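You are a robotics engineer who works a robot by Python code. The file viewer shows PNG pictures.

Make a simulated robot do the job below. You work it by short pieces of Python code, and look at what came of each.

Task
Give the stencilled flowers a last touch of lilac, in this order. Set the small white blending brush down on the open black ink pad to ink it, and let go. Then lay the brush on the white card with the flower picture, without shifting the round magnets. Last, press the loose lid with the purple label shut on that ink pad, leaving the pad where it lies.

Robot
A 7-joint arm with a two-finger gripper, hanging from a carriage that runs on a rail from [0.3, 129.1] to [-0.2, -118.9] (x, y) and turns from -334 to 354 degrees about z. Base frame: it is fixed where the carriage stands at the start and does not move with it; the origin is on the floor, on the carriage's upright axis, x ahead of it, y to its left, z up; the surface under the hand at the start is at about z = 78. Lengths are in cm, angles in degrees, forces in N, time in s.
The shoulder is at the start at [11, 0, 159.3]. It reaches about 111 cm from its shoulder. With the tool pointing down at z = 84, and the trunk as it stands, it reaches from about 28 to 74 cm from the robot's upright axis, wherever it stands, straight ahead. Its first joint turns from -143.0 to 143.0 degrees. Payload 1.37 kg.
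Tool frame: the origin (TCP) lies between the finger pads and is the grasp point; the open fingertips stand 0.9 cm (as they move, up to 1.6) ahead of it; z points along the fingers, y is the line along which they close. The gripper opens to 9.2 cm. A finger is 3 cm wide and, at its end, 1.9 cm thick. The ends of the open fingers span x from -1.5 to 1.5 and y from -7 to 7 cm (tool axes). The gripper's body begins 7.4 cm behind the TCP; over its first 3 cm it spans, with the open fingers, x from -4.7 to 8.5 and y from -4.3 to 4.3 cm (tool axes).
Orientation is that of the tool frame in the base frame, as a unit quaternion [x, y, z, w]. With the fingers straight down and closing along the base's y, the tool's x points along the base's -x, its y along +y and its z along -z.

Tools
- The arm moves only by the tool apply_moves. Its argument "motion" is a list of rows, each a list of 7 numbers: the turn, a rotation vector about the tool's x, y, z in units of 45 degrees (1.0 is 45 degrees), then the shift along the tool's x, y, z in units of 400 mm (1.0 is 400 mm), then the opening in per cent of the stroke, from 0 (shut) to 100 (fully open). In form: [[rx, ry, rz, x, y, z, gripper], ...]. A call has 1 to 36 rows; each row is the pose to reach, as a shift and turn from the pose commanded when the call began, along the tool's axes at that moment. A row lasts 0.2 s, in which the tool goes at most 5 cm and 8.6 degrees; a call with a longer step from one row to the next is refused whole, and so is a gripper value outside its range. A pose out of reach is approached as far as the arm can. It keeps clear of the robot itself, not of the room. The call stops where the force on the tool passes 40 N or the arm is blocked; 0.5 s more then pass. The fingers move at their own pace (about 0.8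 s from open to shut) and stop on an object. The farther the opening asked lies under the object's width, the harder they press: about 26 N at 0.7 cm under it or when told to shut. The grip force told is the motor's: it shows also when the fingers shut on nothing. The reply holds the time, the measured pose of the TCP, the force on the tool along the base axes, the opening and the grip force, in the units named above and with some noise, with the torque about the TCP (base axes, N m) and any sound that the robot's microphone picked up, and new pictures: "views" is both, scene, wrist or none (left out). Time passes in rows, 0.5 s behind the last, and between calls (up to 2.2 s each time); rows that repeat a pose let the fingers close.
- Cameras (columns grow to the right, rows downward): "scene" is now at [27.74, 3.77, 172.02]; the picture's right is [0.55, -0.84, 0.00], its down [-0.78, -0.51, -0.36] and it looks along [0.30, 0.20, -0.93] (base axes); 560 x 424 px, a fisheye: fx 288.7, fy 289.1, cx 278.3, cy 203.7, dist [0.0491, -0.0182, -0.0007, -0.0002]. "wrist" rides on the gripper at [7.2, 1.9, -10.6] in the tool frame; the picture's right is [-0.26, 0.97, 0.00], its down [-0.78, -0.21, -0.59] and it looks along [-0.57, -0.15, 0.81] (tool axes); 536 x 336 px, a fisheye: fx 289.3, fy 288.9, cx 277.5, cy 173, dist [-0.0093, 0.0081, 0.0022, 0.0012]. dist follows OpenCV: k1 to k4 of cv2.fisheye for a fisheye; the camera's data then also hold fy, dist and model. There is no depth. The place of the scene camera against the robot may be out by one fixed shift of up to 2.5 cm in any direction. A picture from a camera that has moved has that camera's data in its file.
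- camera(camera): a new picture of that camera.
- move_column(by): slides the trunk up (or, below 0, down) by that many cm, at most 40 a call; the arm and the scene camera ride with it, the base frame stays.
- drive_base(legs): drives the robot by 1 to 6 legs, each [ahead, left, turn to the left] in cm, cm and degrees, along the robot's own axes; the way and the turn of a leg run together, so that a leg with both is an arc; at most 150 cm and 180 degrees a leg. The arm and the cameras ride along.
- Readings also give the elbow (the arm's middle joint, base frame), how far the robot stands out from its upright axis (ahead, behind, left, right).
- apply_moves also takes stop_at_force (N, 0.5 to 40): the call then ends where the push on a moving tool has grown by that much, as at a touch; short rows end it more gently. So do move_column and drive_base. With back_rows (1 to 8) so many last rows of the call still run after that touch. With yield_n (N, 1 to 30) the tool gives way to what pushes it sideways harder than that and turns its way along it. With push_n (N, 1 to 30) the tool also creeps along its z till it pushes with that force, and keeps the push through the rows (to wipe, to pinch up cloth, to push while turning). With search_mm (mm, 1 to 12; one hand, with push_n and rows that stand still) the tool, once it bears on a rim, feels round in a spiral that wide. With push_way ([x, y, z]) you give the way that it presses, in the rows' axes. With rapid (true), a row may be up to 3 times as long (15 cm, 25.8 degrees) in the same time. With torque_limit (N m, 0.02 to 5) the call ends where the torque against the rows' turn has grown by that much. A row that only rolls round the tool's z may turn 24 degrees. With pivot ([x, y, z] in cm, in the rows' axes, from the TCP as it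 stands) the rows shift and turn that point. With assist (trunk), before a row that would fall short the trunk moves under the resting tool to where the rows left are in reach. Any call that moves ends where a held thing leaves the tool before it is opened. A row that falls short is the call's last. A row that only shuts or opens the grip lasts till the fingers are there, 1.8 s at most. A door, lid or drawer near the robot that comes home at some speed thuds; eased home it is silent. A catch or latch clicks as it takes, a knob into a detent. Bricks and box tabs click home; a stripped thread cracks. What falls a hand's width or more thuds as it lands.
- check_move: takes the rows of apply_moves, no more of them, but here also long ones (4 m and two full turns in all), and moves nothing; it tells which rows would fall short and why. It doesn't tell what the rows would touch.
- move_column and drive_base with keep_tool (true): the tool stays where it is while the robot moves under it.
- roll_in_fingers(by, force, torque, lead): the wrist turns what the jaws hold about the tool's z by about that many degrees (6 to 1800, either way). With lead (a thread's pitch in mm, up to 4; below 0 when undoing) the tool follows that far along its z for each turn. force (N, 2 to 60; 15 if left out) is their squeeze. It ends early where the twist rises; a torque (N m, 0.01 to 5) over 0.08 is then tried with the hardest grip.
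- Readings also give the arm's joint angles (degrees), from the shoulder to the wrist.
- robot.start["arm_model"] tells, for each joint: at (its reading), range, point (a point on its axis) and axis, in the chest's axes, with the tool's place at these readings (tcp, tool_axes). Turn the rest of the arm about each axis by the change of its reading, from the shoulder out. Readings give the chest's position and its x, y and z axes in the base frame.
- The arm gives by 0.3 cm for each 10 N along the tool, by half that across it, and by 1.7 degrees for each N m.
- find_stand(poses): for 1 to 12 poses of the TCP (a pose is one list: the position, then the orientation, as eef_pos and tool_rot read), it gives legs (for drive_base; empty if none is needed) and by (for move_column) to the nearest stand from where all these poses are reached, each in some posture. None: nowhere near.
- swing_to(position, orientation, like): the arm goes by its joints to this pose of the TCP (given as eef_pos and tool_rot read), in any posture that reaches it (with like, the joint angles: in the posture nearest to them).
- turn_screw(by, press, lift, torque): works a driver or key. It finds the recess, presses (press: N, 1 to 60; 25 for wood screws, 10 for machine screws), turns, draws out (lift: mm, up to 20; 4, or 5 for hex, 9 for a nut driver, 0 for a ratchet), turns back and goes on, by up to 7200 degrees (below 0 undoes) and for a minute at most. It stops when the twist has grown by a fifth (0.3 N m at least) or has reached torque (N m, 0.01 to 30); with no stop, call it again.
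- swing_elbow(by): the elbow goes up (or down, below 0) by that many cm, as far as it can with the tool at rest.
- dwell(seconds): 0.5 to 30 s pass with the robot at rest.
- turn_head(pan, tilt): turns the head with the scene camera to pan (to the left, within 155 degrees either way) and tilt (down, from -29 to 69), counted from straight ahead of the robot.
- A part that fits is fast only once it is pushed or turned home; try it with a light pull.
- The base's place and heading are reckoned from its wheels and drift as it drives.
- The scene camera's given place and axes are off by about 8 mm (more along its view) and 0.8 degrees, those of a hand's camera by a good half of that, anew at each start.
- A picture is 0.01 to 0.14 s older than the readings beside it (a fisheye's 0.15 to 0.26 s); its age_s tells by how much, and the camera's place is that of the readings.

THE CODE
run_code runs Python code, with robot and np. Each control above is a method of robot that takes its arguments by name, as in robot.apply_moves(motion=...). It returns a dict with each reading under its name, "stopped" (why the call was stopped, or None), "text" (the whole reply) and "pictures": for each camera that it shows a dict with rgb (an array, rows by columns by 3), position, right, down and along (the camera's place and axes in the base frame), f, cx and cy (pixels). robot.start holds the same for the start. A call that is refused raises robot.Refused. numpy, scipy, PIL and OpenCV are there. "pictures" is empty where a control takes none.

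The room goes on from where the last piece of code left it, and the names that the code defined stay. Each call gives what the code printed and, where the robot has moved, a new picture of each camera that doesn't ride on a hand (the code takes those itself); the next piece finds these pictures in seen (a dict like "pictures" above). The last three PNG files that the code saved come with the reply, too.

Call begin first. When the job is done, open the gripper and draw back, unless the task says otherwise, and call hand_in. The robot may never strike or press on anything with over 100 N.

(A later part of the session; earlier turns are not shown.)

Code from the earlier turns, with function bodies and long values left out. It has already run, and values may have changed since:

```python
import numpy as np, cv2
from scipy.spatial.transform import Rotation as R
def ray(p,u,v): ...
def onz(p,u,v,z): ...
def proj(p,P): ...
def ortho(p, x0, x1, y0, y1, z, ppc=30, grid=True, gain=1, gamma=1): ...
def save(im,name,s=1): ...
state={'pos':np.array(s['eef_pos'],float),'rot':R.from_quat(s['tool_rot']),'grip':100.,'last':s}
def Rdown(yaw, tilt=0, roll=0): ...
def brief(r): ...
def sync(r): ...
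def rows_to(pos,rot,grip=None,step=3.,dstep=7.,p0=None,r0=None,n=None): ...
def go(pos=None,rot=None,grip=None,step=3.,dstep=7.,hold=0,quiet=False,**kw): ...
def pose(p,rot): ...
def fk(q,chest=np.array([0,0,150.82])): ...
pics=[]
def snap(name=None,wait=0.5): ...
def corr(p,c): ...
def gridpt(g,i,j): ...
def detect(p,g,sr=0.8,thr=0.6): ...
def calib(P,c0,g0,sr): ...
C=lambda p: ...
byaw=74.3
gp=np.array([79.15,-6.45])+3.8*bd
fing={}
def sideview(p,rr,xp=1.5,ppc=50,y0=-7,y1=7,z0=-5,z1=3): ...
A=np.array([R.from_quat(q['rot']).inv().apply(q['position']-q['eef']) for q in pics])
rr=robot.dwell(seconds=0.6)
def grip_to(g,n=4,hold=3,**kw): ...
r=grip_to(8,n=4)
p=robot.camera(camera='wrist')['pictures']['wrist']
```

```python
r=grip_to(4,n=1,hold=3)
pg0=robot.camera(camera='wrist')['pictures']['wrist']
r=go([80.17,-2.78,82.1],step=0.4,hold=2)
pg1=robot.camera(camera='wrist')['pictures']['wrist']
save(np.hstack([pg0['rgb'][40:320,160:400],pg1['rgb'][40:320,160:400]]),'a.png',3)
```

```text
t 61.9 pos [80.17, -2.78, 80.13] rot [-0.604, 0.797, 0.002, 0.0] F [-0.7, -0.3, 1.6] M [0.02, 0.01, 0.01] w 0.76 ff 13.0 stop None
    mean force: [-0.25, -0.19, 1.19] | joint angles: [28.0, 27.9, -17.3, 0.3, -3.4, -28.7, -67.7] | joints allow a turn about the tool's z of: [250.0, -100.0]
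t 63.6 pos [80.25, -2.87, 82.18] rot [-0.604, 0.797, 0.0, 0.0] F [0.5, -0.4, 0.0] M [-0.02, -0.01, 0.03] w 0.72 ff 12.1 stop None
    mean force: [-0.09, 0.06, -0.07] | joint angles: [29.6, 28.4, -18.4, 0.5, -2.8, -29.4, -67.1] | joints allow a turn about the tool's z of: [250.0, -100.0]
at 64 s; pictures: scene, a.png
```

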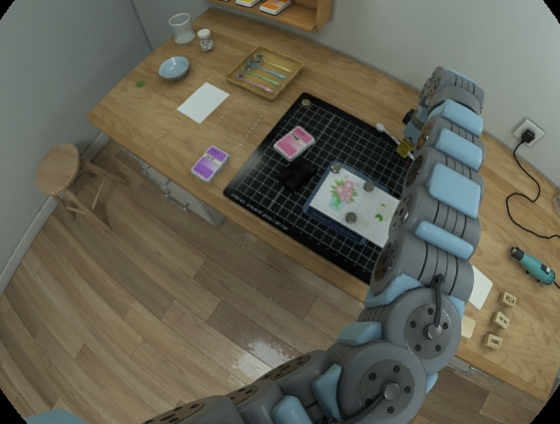

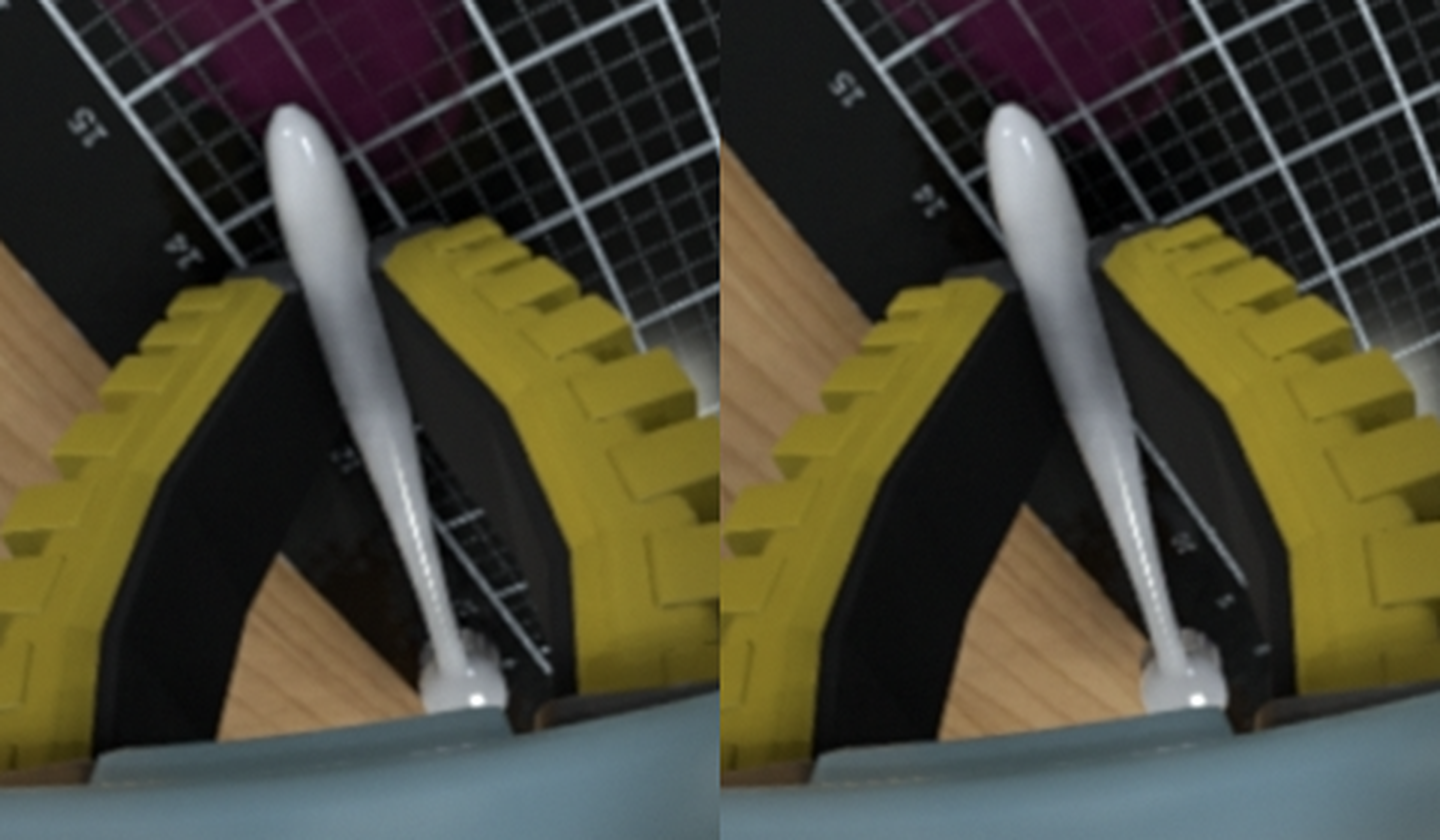

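```python
r=go([78,-1,87],step=2)
print(robot.check_move(motion=rows_to([71,8,88],Rdown(20)))['text'])
r=go([71,8,88],Rdown(20),step=2,dstep=5)
print(r['chest position'], r['elbow'])
r=robot.move_column(by=15,keep_tool=True); brief(r); sync(r); print(r['chest position'], r['elbow'])
for P in ([60,18,88],[54,20,88],[50,21,86],[50,21,82]):
    print(P,robot.check_move(motion=rows_to(P,Rdown(-14)))['text'])
```

```text
t 64.6 pos [78.06, -1.1, 86.9] rot [-0.605, 0.796, -0.002, 0.001] F [0.3, 0.2, 0.0] M [0.02, 0.03, -0.03] w 0.72 ff 12.3 stop None
    joint angles: [42.0, 29.4, -27.6, 1.3, -1.6, -31.3, -61.2] | joints allow a turn about the tool's z of: [240.0, -110.0]
would fall short: row 7, 8 (row 7: joint 3, 6 at its end (1 is at the shoulder); short by 0.8 cm and 3.0 degrees; the last pose is in reach with the trunk moved by 5.0 cm; with assist the robot looks for a place from which the rows are in reach)
t 66.9 pos [72.73, 6.04, 87.88] rot [-0.279, 0.96, 0.001, -0.003] F [-0.2, -0.1, 0.3] M [0.01, 0.02, -0.01] w 0.72 ff 12.3 stop None
    joint angles: [42.3, 19.7, -35.9, 10.7, -33.4, -39.3, -22.6] | out of reach, approached as far as the arm can: row 9 (row 9: joint 3, 6 at its end (1 is at the shoulder); short by 0.6 cm and 2.0 degrees) | joints allow a turn about the tool's z of: [190.0, -150.0]
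[0.11, 0.09, 125.66] [50.56, 2.24, 109.74]
t 69.8 pos [72.62, 6.18, 87.82] rot [-0.276, 0.961, -0.002, 0.0] F [-0.6, -0.4, -0.5] M [0.02, 0.01, -0.02] w 0.72 ff 12.8 stop None
    joint angles: [39.6, 17.4, -30.3, 7.0, -32.8, -32.0, -20.9]
[0.01, -0.0, 140.57] [50.37, 2.16, 116.4]
[60, 18, 88] every row is in reach
[54, 20, 88] every row is in reach
[50, 21, 86] every row is in reach
[50, 21, 82] every row is in reach
at 70 s; pictures: scene
```

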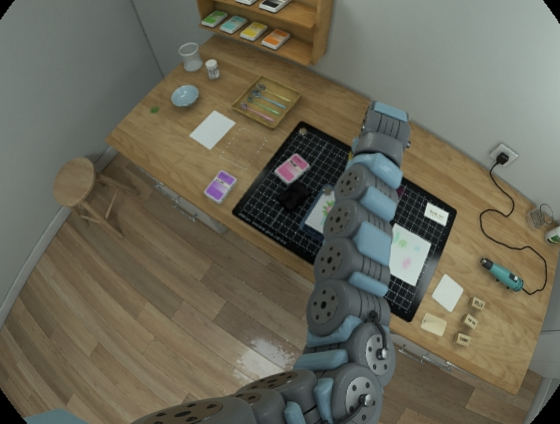

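```python
def gochk(P,rot,**kw):
    t=robot.check_move(motion=rows_to(P,rot))['text']
    if 'every row' not in t: print('NOT',P,t); return None
    return go(P,rot,**kw)
padpics=[]
for P,yaw in [([62,16,88],-14),([58,26,88],-14),([56,13,88],-14),([52,20.5,87],-14)]:
    if gochk(P,Rdown(yaw),step=2.5,dstep=6): padpics.append(snap())
ims=[ortho(C(q),50,66,12,27,80,42,gamma=0.5) for q in padpics]
save(np.vstack([np.hstack(ims[:2]),np.hstack(ims[2:])]),'a.png')
ims=[q['rgb'] for q in padpics]
save((255*(np.vstack([np.hstack(ims[:2]),np.hstack(ims[2:])])/255.)**0.6).astype(np.uint8),'b.png',1.4)
```

```text
t 71.9 pos [62.03, 15.8, 88.07] rot [0.121, 0.993, 0.001, -0.001] F [-0.1, 0.5, 0.6] M [0.03, 0.04, -0.05] w 0.72 ff 12.7 stop None
    joint angles: [15.2, 8.2, -33.4, 19.6, -62.3, -36.6, 10.2] | joints allow a turn about the tool's z of: [160.0, -180.0]
t 73.8 pos [57.99, 25.84, 88.09] rot [0.12, 0.993, 0.001, -0.001] F [0.3, 0.4, 0.1] M [0.0, 0.01, 0.0] w 0.72 ff 12.5 stop None
    joint angles: [5.4, 8.3, -35.8, 19.3, -66.6, -36.8, 21.6] | joints allow a turn about the tool's z of: [150.0, -190.0]
t 75.9 pos [56.05, 12.91, 87.98] rot [0.12, 0.993, 0.002, -0.001] F [0.2, 0.6, -0.1] M [-0.01, 0.01, 0.02] w 0.72 ff 12.9 stop None
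    joint angles: [-1.7, 6.8, -30.0, 27.4, -67.9, -39.7, -3.6] | joints allow a turn about the tool's z of: [170.0, -160.0]
t 77.6 pos [52.05, 20.23, 87.31] rot [0.121, 0.993, 0.001, -0.001] F [0.2, -0.3, -1.4] M [-0.01, 0.01, 0.01] w 0.72 ff 12.5 stop None
    joint angles: [-11.6, 6.0, -31.6, 27.6, -70.6, -38.7, 5.5] | joints allow a turn about the tool's z of: [160.0, -170.0]
at 78 s; pictures: scene, a.png, b.png
```

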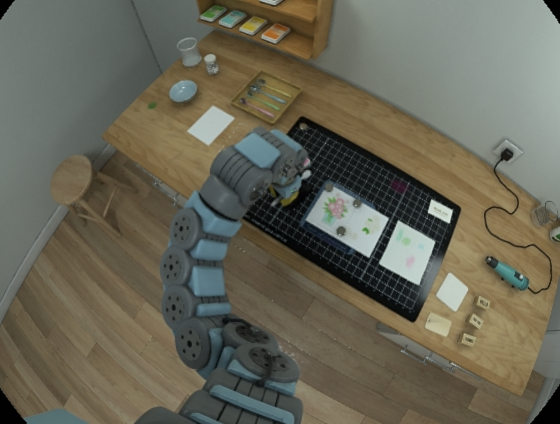

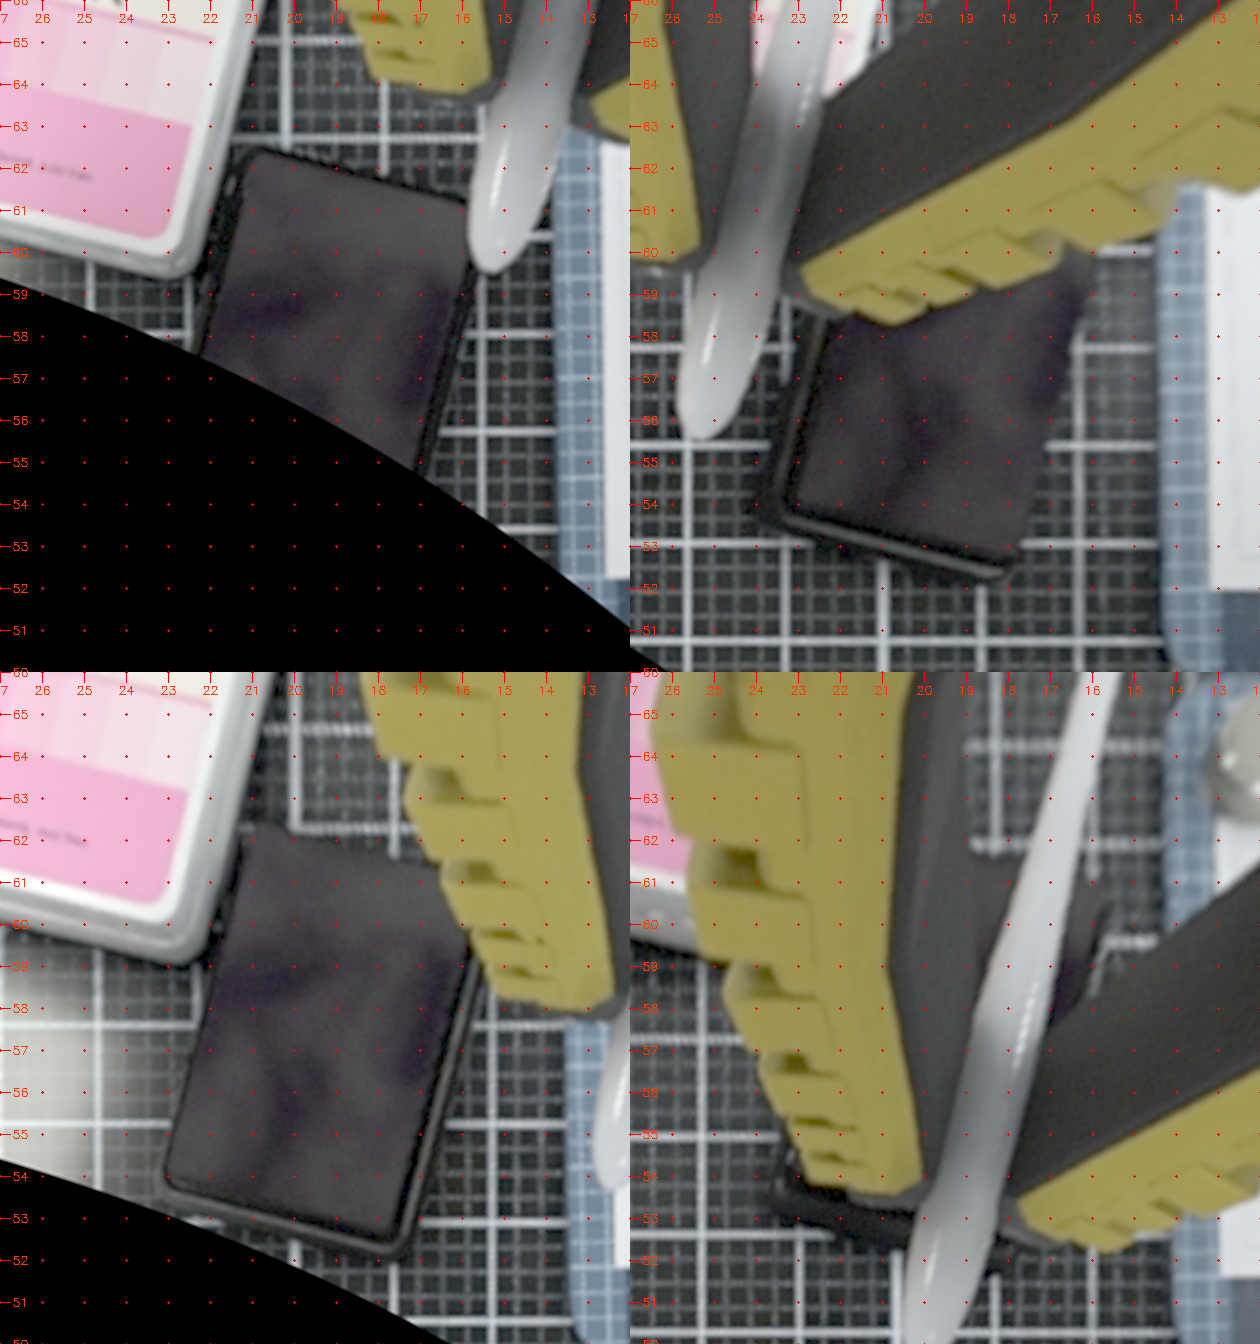

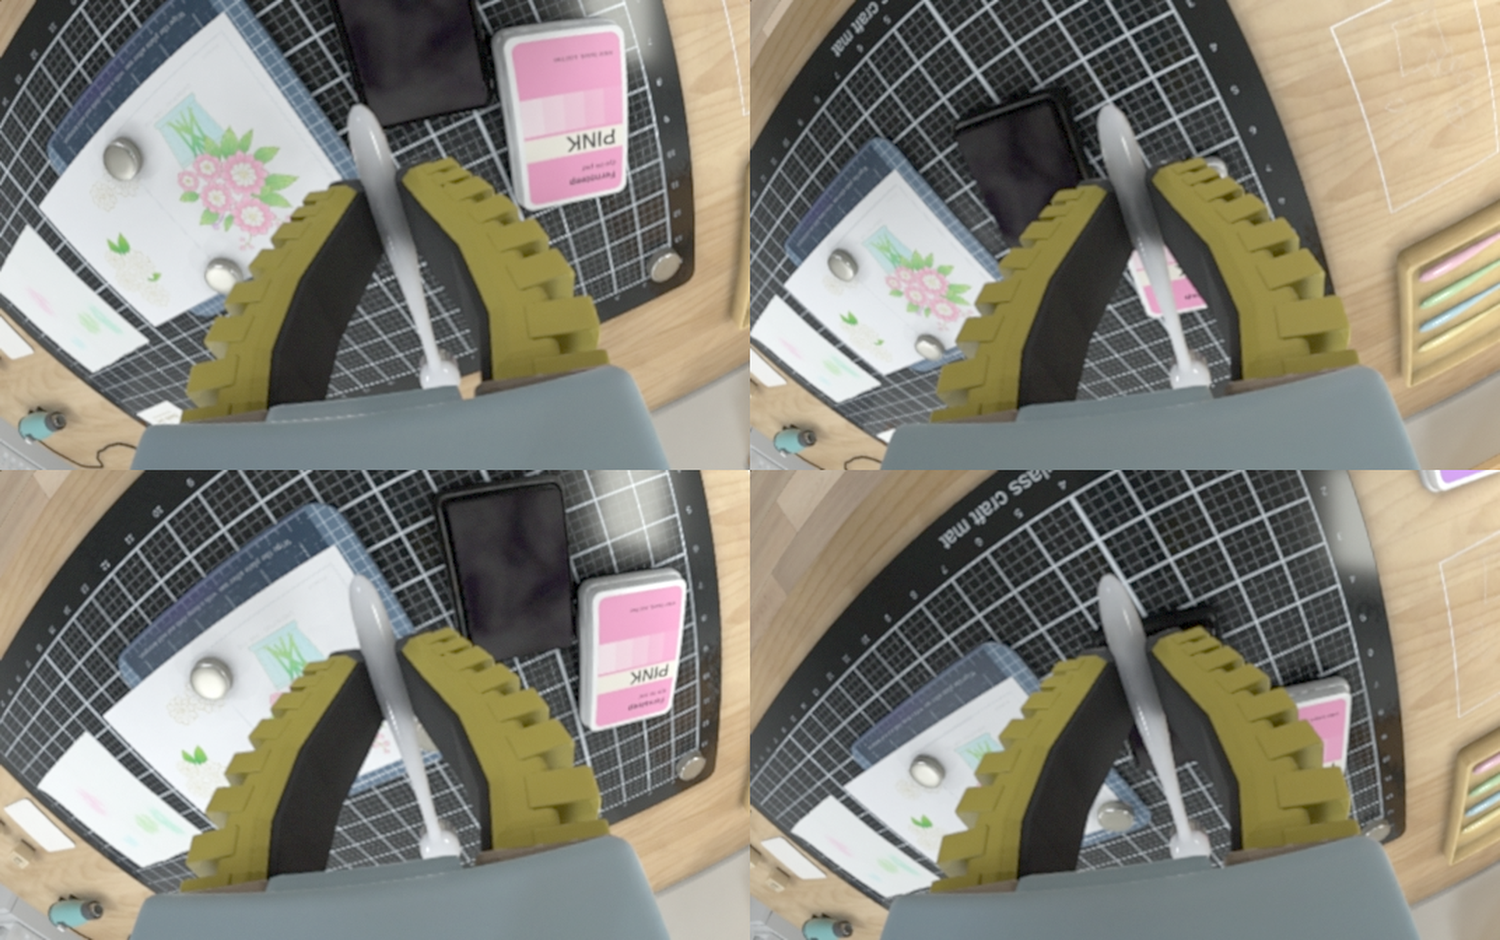

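```python
def u2(a): return np.array([np.cos(np.radians(a)),np.sin(np.radians(a))])
padc=np.array([57.45,19.33]); pady=-14
head=padc+2.8*u2(pady)+0.95*u2(pady+90); yaw1=pady+20
tp=head-9.7*u2(yaw1); print(head,tp)
r=gochk([tp[0],tp[1],84],Rdown(yaw1),step=1.5,dstep=5)
r=gochk([tp[0],tp[1],82.2],Rdown(yaw1),step=0.6,hold=1)
p=snap()
save((255*(p['rgb']/255.)**0.6).astype(np.uint8),'a.png',2)
r=robot.turn_head(pan=25,tilt=62); q=r['pictures']['scene']
c=proj(q,[60,19,80]).astype(int); print(c)
save((255*(q['rgb'][c[1]-50:c[1]+50,c[0]-70:c[0]+70]/255.)**0.6).astype(np.uint8),'b.png',7)
```

```text
[60.39665383 19.57439963] [50.74979145 18.56047354]
t 79.5 pos [50.76, 18.3, 84.07] rot [-0.053, 0.999, -0.001, -0.001] F [-0.3, 0.2, 0.5] M [-0.04, 0.04, -0.04] w 0.72 ff 12.3 stop None
    joint angles: [-12.1, 4.5, -29.6, 28.3, -66.5, -38.1, -16.0] | joints allow a turn about the tool's z of: [190.0, -150.0]
t 80.5 pos [50.81, 18.44, 82.38] rot [-0.053, 0.999, -0.002, 0.0] F [0.0, 0.1, 0.1] M [0.03, 0.02, -0.02] w 0.72 ff 12.3 stop None
    joint angles: [-10.2, 3.9, -29.6, 27.6, -64.8, -37.1, -14.7] | joints allow a turn about the tool's z of: [180.0, -160.0]
[274 227]
at 82 s; pictures: scene, a.png, b.png
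```

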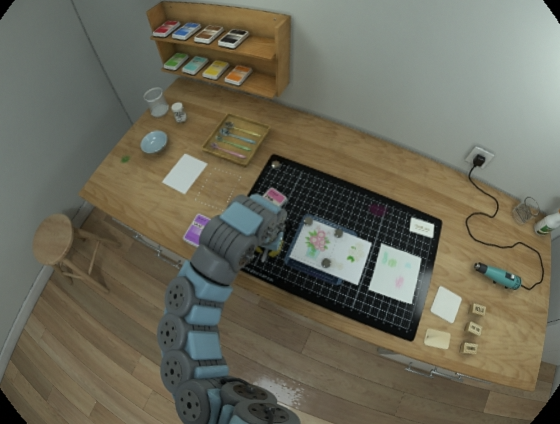

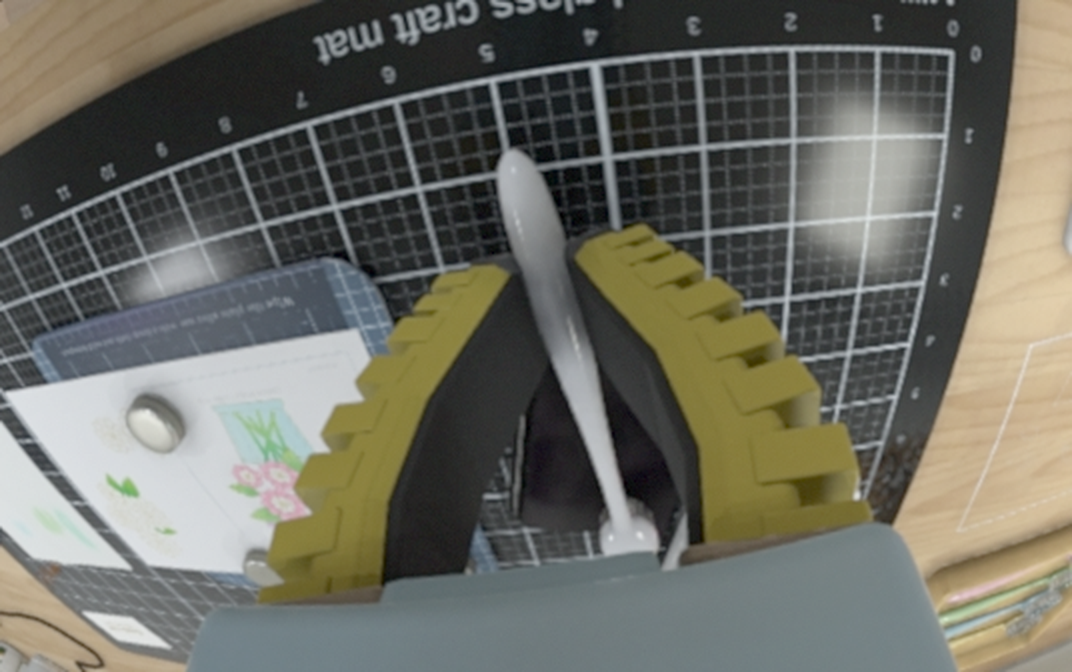

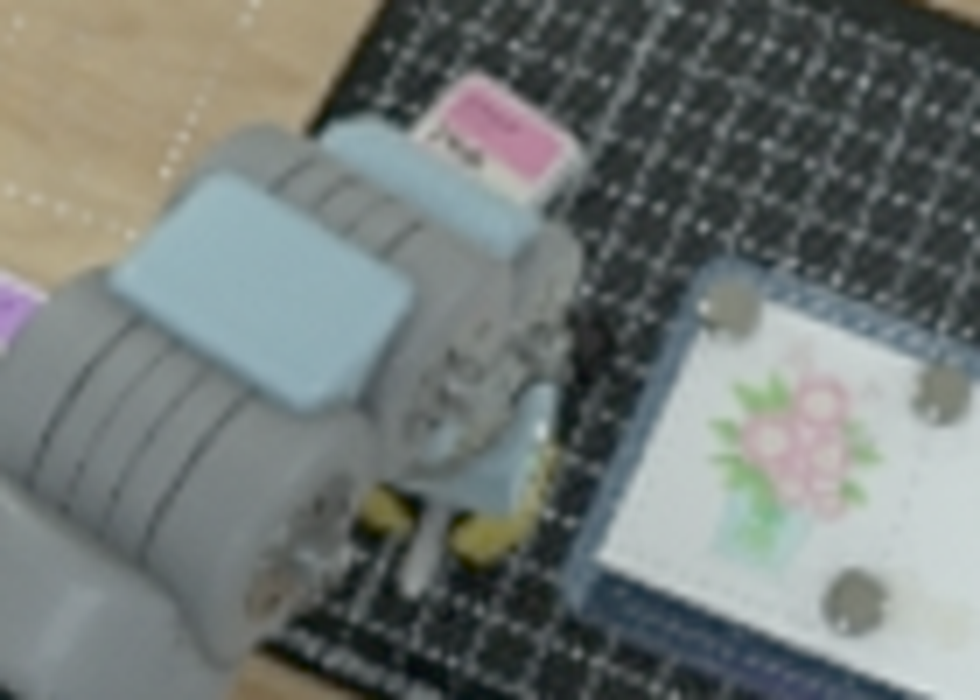

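```python
ims=[p['rgb']]
for z in (81.7,81.35):
    r=go([tp[0],tp[1],z],Rdown(yaw1),step=0.15,stop_at_force=2.5)
    rr=robot.dwell(seconds=1.0); brief(rr)
    q=robot.camera(camera='wrist')['pictures']['wrist']; ims.append(q['rgb']); print(q['position'])
save((255*(np.hstack([i[60:300,230:360] for i in ims])/255.)**0.6).astype(np.uint8),'a.png',4)
save(ortho(C(q),46,66,12,27,79.75,45,gamma=0.5),'b.png')
```

```text
t 83.4 pos [50.75, 18.34, 81.89] rot [-0.054, 0.999, 0.002, -0.003] F [-0.3, 0.6, 0.4] M [-0.03, 0.04, 0.02] w 0.7 ff 12.3 stop None
    joint angles: [-9.3, 3.7, -29.7, 27.4, -64.1, -37.0, -14.8] | joints allow a turn about the tool's z of: [180.0, -160.0]
t 84.4 pos [50.76, 18.32, 81.89] rot [-0.054, 0.999, 0.002, -0.003] F [-0.2, -0.2, -0.7] M [0.02, 0.01, -0.02] w 0.7 ff 12.4 stop None
    mean force: [-0.19, -0.21, -0.12] | joint angles: [-9.3, 3.7, -29.7, 27.4, -64.1, -37.0, -14.8]
[43.34 19.58 92.48]
t 85.3 pos [50.66, 18.4, 81.51] rot [-0.054, 0.999, 0.002, -0.003] F [0.8, 0.4, 0.5] M [0.04, 0.03, 0.03] w 0.7 ff 12.1 stop None
    joint angles: [-8.9, 3.6, -29.6, 27.3, -63.7, -36.8, -14.6] | joints allow a turn about the tool's z of: [180.0, -160.0]
t 86.3 pos [50.67, 18.41, 81.52] rot [-0.054, 0.999, 0.002, -0.003] F [-0.4, -0.5, -0.3] M [0.01, 0.01, -0.04] w 0.7 ff 11.9 stop None
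    mean force: [-0.02, 0.1, -0.23] | joint angles: [-9.0, 3.6, -29.6, 27.3, -63.7, -36.8, -14.6]
[43.29 19.53 92.05]
at 86 s; pictures: scene, a.png, b.png
```

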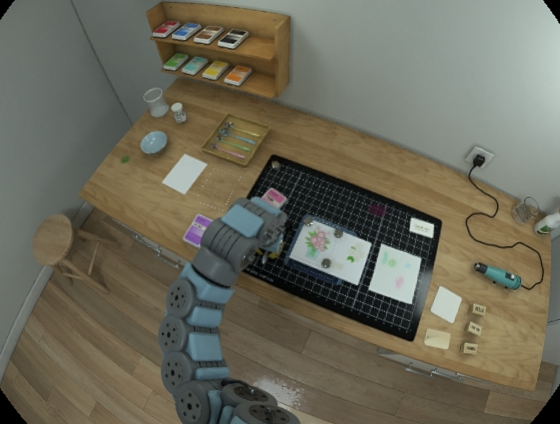

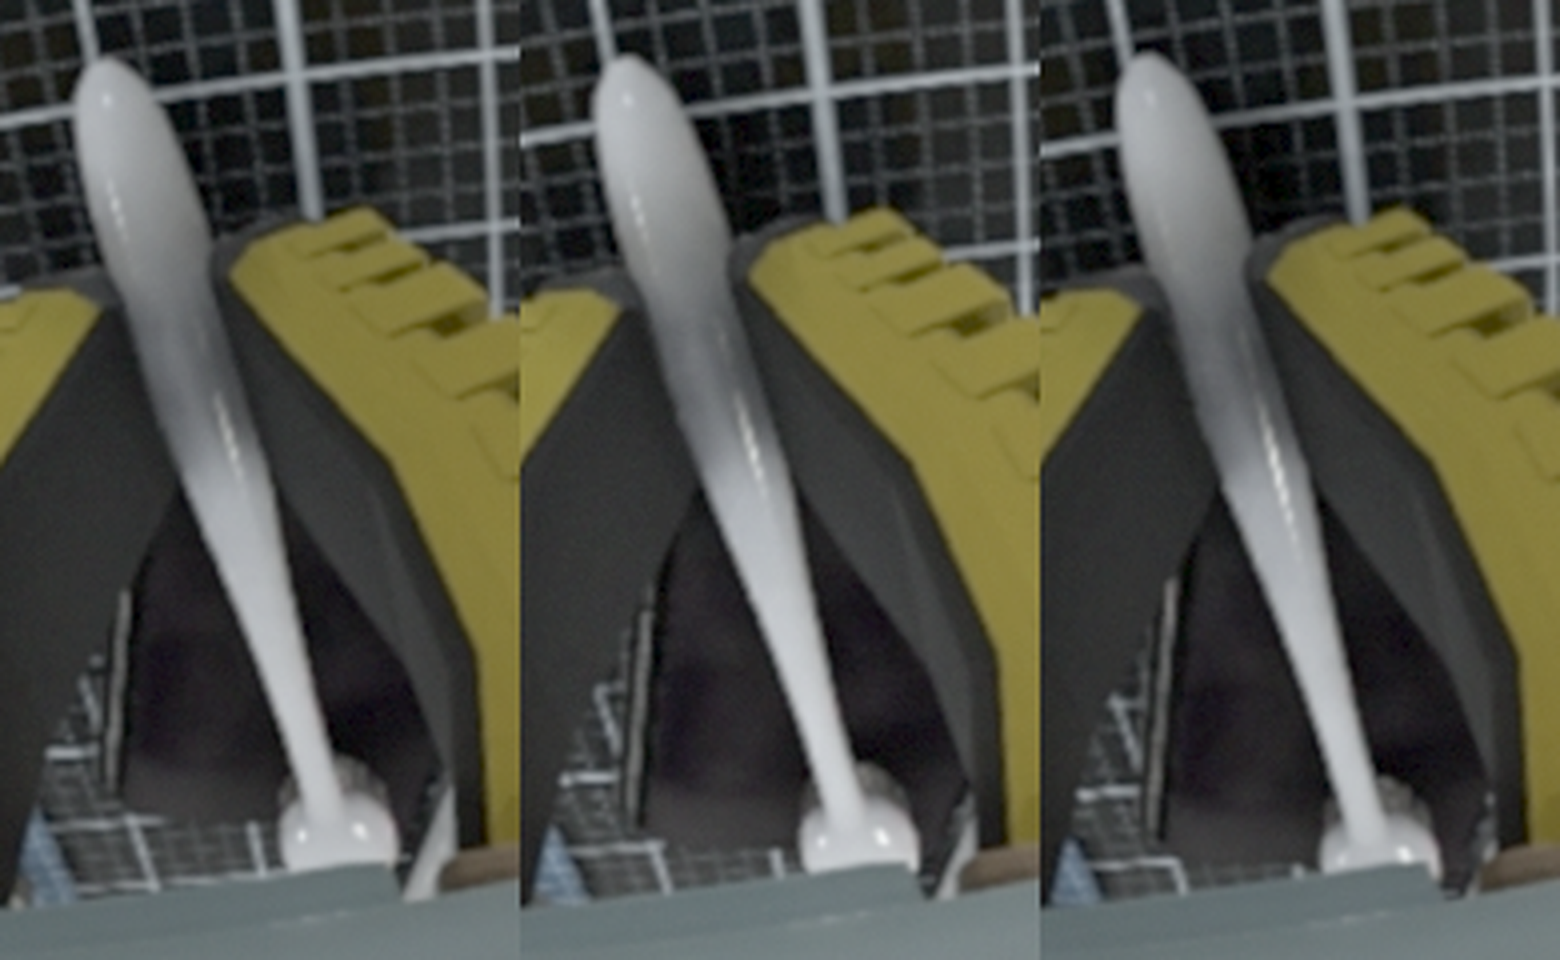

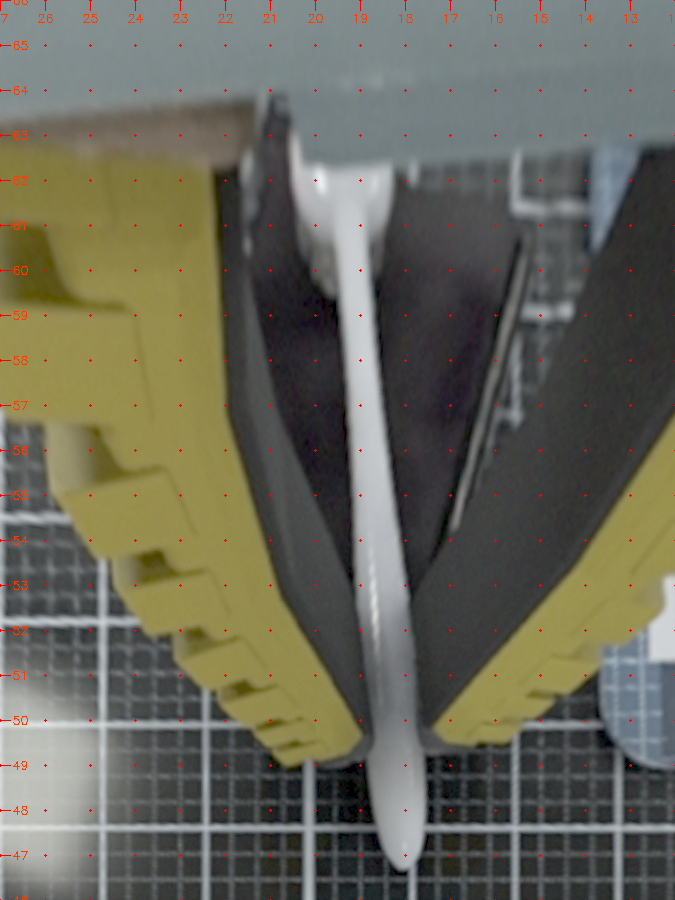

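```python
ims=[q['rgb']]
for z in (81.15,80.95):
    r=go([tp[0],tp[1],z],Rdown(yaw1),step=0.1,stop_at_force=2.0)
    rr=robot.dwell(seconds=1.5); brief(rr)
    q=robot.camera(camera='wrist')['pictures']['wrist']; ims.append(q['rgb']); print(q['position'])
    if r['stopped'] or rr['mean force'][2]>0.5: break
save((255*(np.hstack([i[60:300,230:360] for i in ims])/255.)**0.6).astype(np.uint8),'a.png',4)
```

```text
t 87.1 pos [50.7, 18.33, 81.21] rot [-0.054, 0.999, 0.002, -0.003] F [0.4, -0.1, 0.5] M [0.03, 0.01, 0.04] w 0.73 ff 12.4 stop None
    joint angles: [-8.7, 3.5, -29.6, 27.2, -63.5, -36.7, -14.5] | joints allow a turn about the tool's z of: [180.0, -160.0]
t 88.6 pos [50.7, 18.33, 81.21] rot [-0.054, 0.999, 0.002, -0.003] F [0.0, 0.6, 0.8] M [0.01, 0.01, -0.01] w 0.73 ff 11.3 stop None
    mean force: [0.07, -0.03, -0.23] | joint angles: [-8.7, 3.5, -29.6, 27.2, -63.5, -36.7, -14.5]
[43.31 19.6  91.81]
t 89.5 pos [50.64, 18.44, 81.14] rot [-0.054, 0.999, 0.002, -0.003] F [-0.4, -0.7, 1.5] M [0.0, -0.01, 0.01] w 0.78 ff 13.4 stop None
    joint angles: [-8.6, 3.5, -29.6, 27.1, -63.4, -36.6, -14.4] | joints allow a turn about the tool's z of: [180.0, -160.0]
t 91.0 pos [50.64, 18.45, 81.14] rot [-0.054, 0.999, 0.002, -0.003] F [0.4, 0.4, 0.8] M [0.0, 0.0, -0.01] w 0.78 ff 12.6 stop None
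    mean force: [-0.35, 0.18, 1.33] | joint angles: [-8.6, 3.5, -29.6, 27.1, -63.4, -36.6, -14.4]
[43.32 19.54 91.75]
at 91 s; pictures: scene, a.png
```

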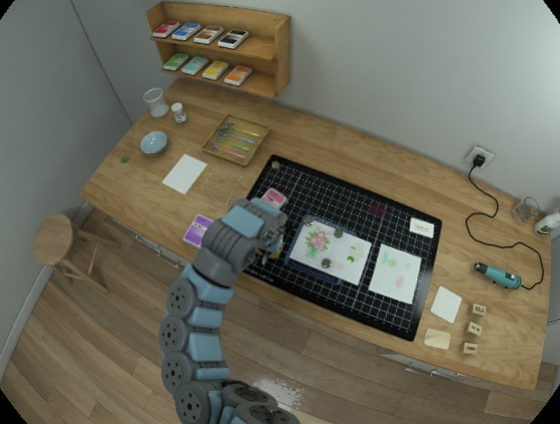

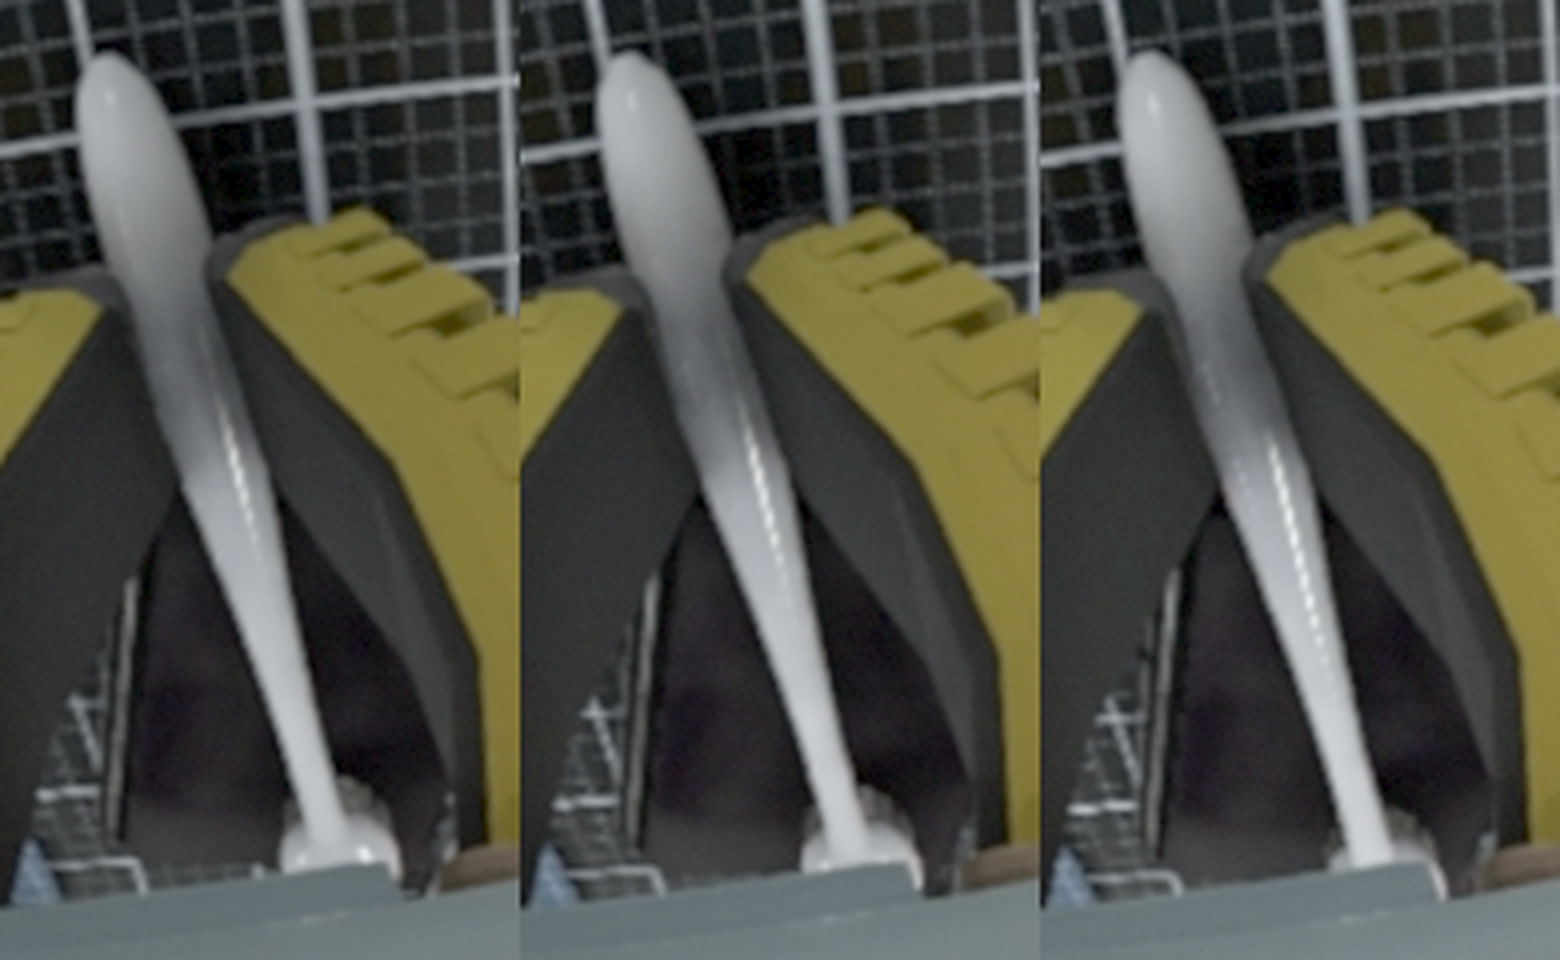

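```python
r=go([tp[0],tp[1],81.2],Rdown(yaw1),step=0.1,hold=1)
ims=[robot.camera(camera='wrist')['pictures']['wrist']['rgb']]
r=grip_to(16,n=3,hold=3); ims.append(robot.camera(camera='wrist')['pictures']['wrist']['rgb'])
r=grip_to(28,n=3,hold=3); q=snap(); ims.append(q['rgb'])
save((255*(np.hstack([i[60:300,230:360] for i in ims])/255.)**0.6).astype(np.uint8),'a.png',4)
```

```text
t 91.8 pos [50.74, 18.43, 81.34] rot [-0.054, 0.999, 0.002, -0.003] F [-0.6, 0.5, -0.1] M [0.01, -0.02, 0.0] w 0.7 ff 12.3 stop None
    joint angles: [-8.8, 3.6, -29.6, 27.2, -63.5, -36.7, -14.5] | joints allow a turn about the tool's z of: [180.0, -160.0]
t 93.2 pos [50.74, 18.43, 81.33] rot [-0.054, 0.999, 0.002, -0.003] F [-0.1, -1.5, -0.2] M [0.01, -0.03, -0.01] w 1.57 ff 3.4 stop None
    mean force: [-0.09, 0.12, 0.11] | joint angles: [-8.8, 3.6, -29.6, 27.2, -63.5, -36.7, -14.5] | joints allow a turn about the tool's z of: [180.0, -160.0]
t 94.8 pos [50.74, 18.44, 81.33] rot [-0.054, 0.999, 0.002, -0.003] F [-0.3, -1.1, 0.5] M [-0.02, 0.01, 0.01] w 2.72 ff 3.0 stop None
    mean force: [0.04, 0.08, 0.04] | joint angles: [-8.8, 3.6, -29.6, 27.2, -63.5, -36.7, -14.5] | joints allow a turn about the tool's z of: [180.0, -160.0]
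at 95 s; pictures: scene, a.png
```

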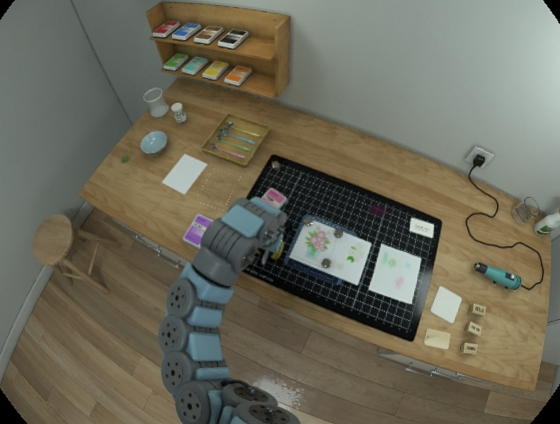

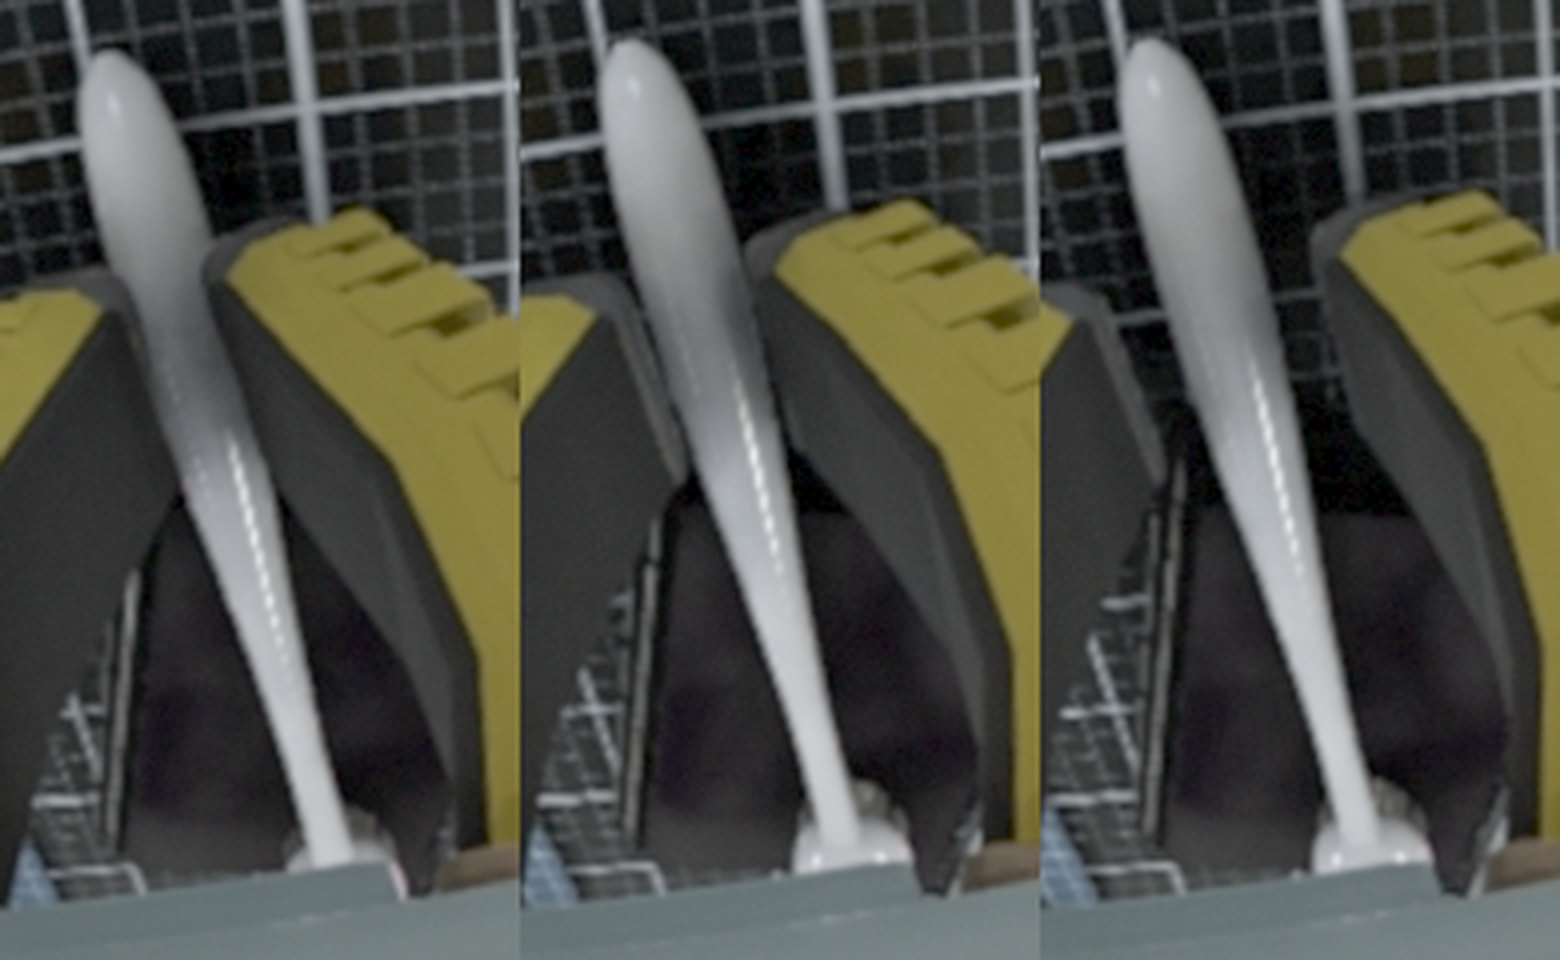

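```python
r=grip_to(45,n=2,hold=1)
r=go([tp[0],tp[1],86],Rdown(yaw1),step=1)
r=gochk([56,19,90],Rdown(yaw1),grip=100,step=2)
pa=snap(wait=2)
r=gochk([58,19,88],Rdown(80),step=2)
pb=snap(wait=1)
save(np.hstack([ortho(C(q),45,66,12,27,80,45,gamma=0.6) for q in (pa,pb)]),'a.png')
save((255*(np.vstack([pa['rgb'],pb['rgb']])/255.)**0.7).astype(np.uint8),'b.png',2)
```

```text
t 96.5 pos [50.75, 18.44, 81.33] rot [-0.054, 0.999, 0.002, -0.003] F [-0.9, 0.5, 0.1] M [-0.02, 0.03, 0.0] w 4.18 ff 1.8 stop None
    mean force: [-0.05, -0.08, 0.04] | joint angles: [-8.8, 3.6, -29.6, 27.2, -63.5, -36.7, -14.5] | joints allow a turn about the tool's z of: [180.0, -160.0]
t 98.0 pos [50.6, 18.52, 86.19] rot [-0.054, 0.999, 0.002, -0.002] F [-0.4, -0.1, 0.4] M [-0.03, 0.02, 0.01] w 4.18 ff 1.9 stop None
    joint angles: [-13.6, 5.1, -30.6, 29.0, -70.1, -38.8, -17.9] | joints allow a turn about the tool's z of: [190.0, -150.0]
t 99.2 pos [55.98, 18.76, 90.09] rot [-0.053, 0.999, 0.001, -0.003] F [-0.6, 0.3, -0.6] M [0.05, 0.01, -0.01] w 9.17 ff 0.0 stop None
    joint angles: [-4.7, 7.9, -32.2, 25.9, -70.5, -39.8, -15.6] | joints allow a turn about the tool's z of: [180.0, -150.0]
t 103.8 pos [58.0, 18.93, 87.99] rot [-0.644, 0.765, 0.004, 0.0] F [0.2, 0.5, 1.0] M [-0.01, 0.0, -0.03] w 9.17 ff 0.0 stop None
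    joint angles: [-0.2, 7.9, -30.9, 24.0, -64.1, -39.0, -85.9] | joints allow a turn about the tool's z of: [250.0, -80.0]
at 105 s; pictures: scene, a.png, b.png
```

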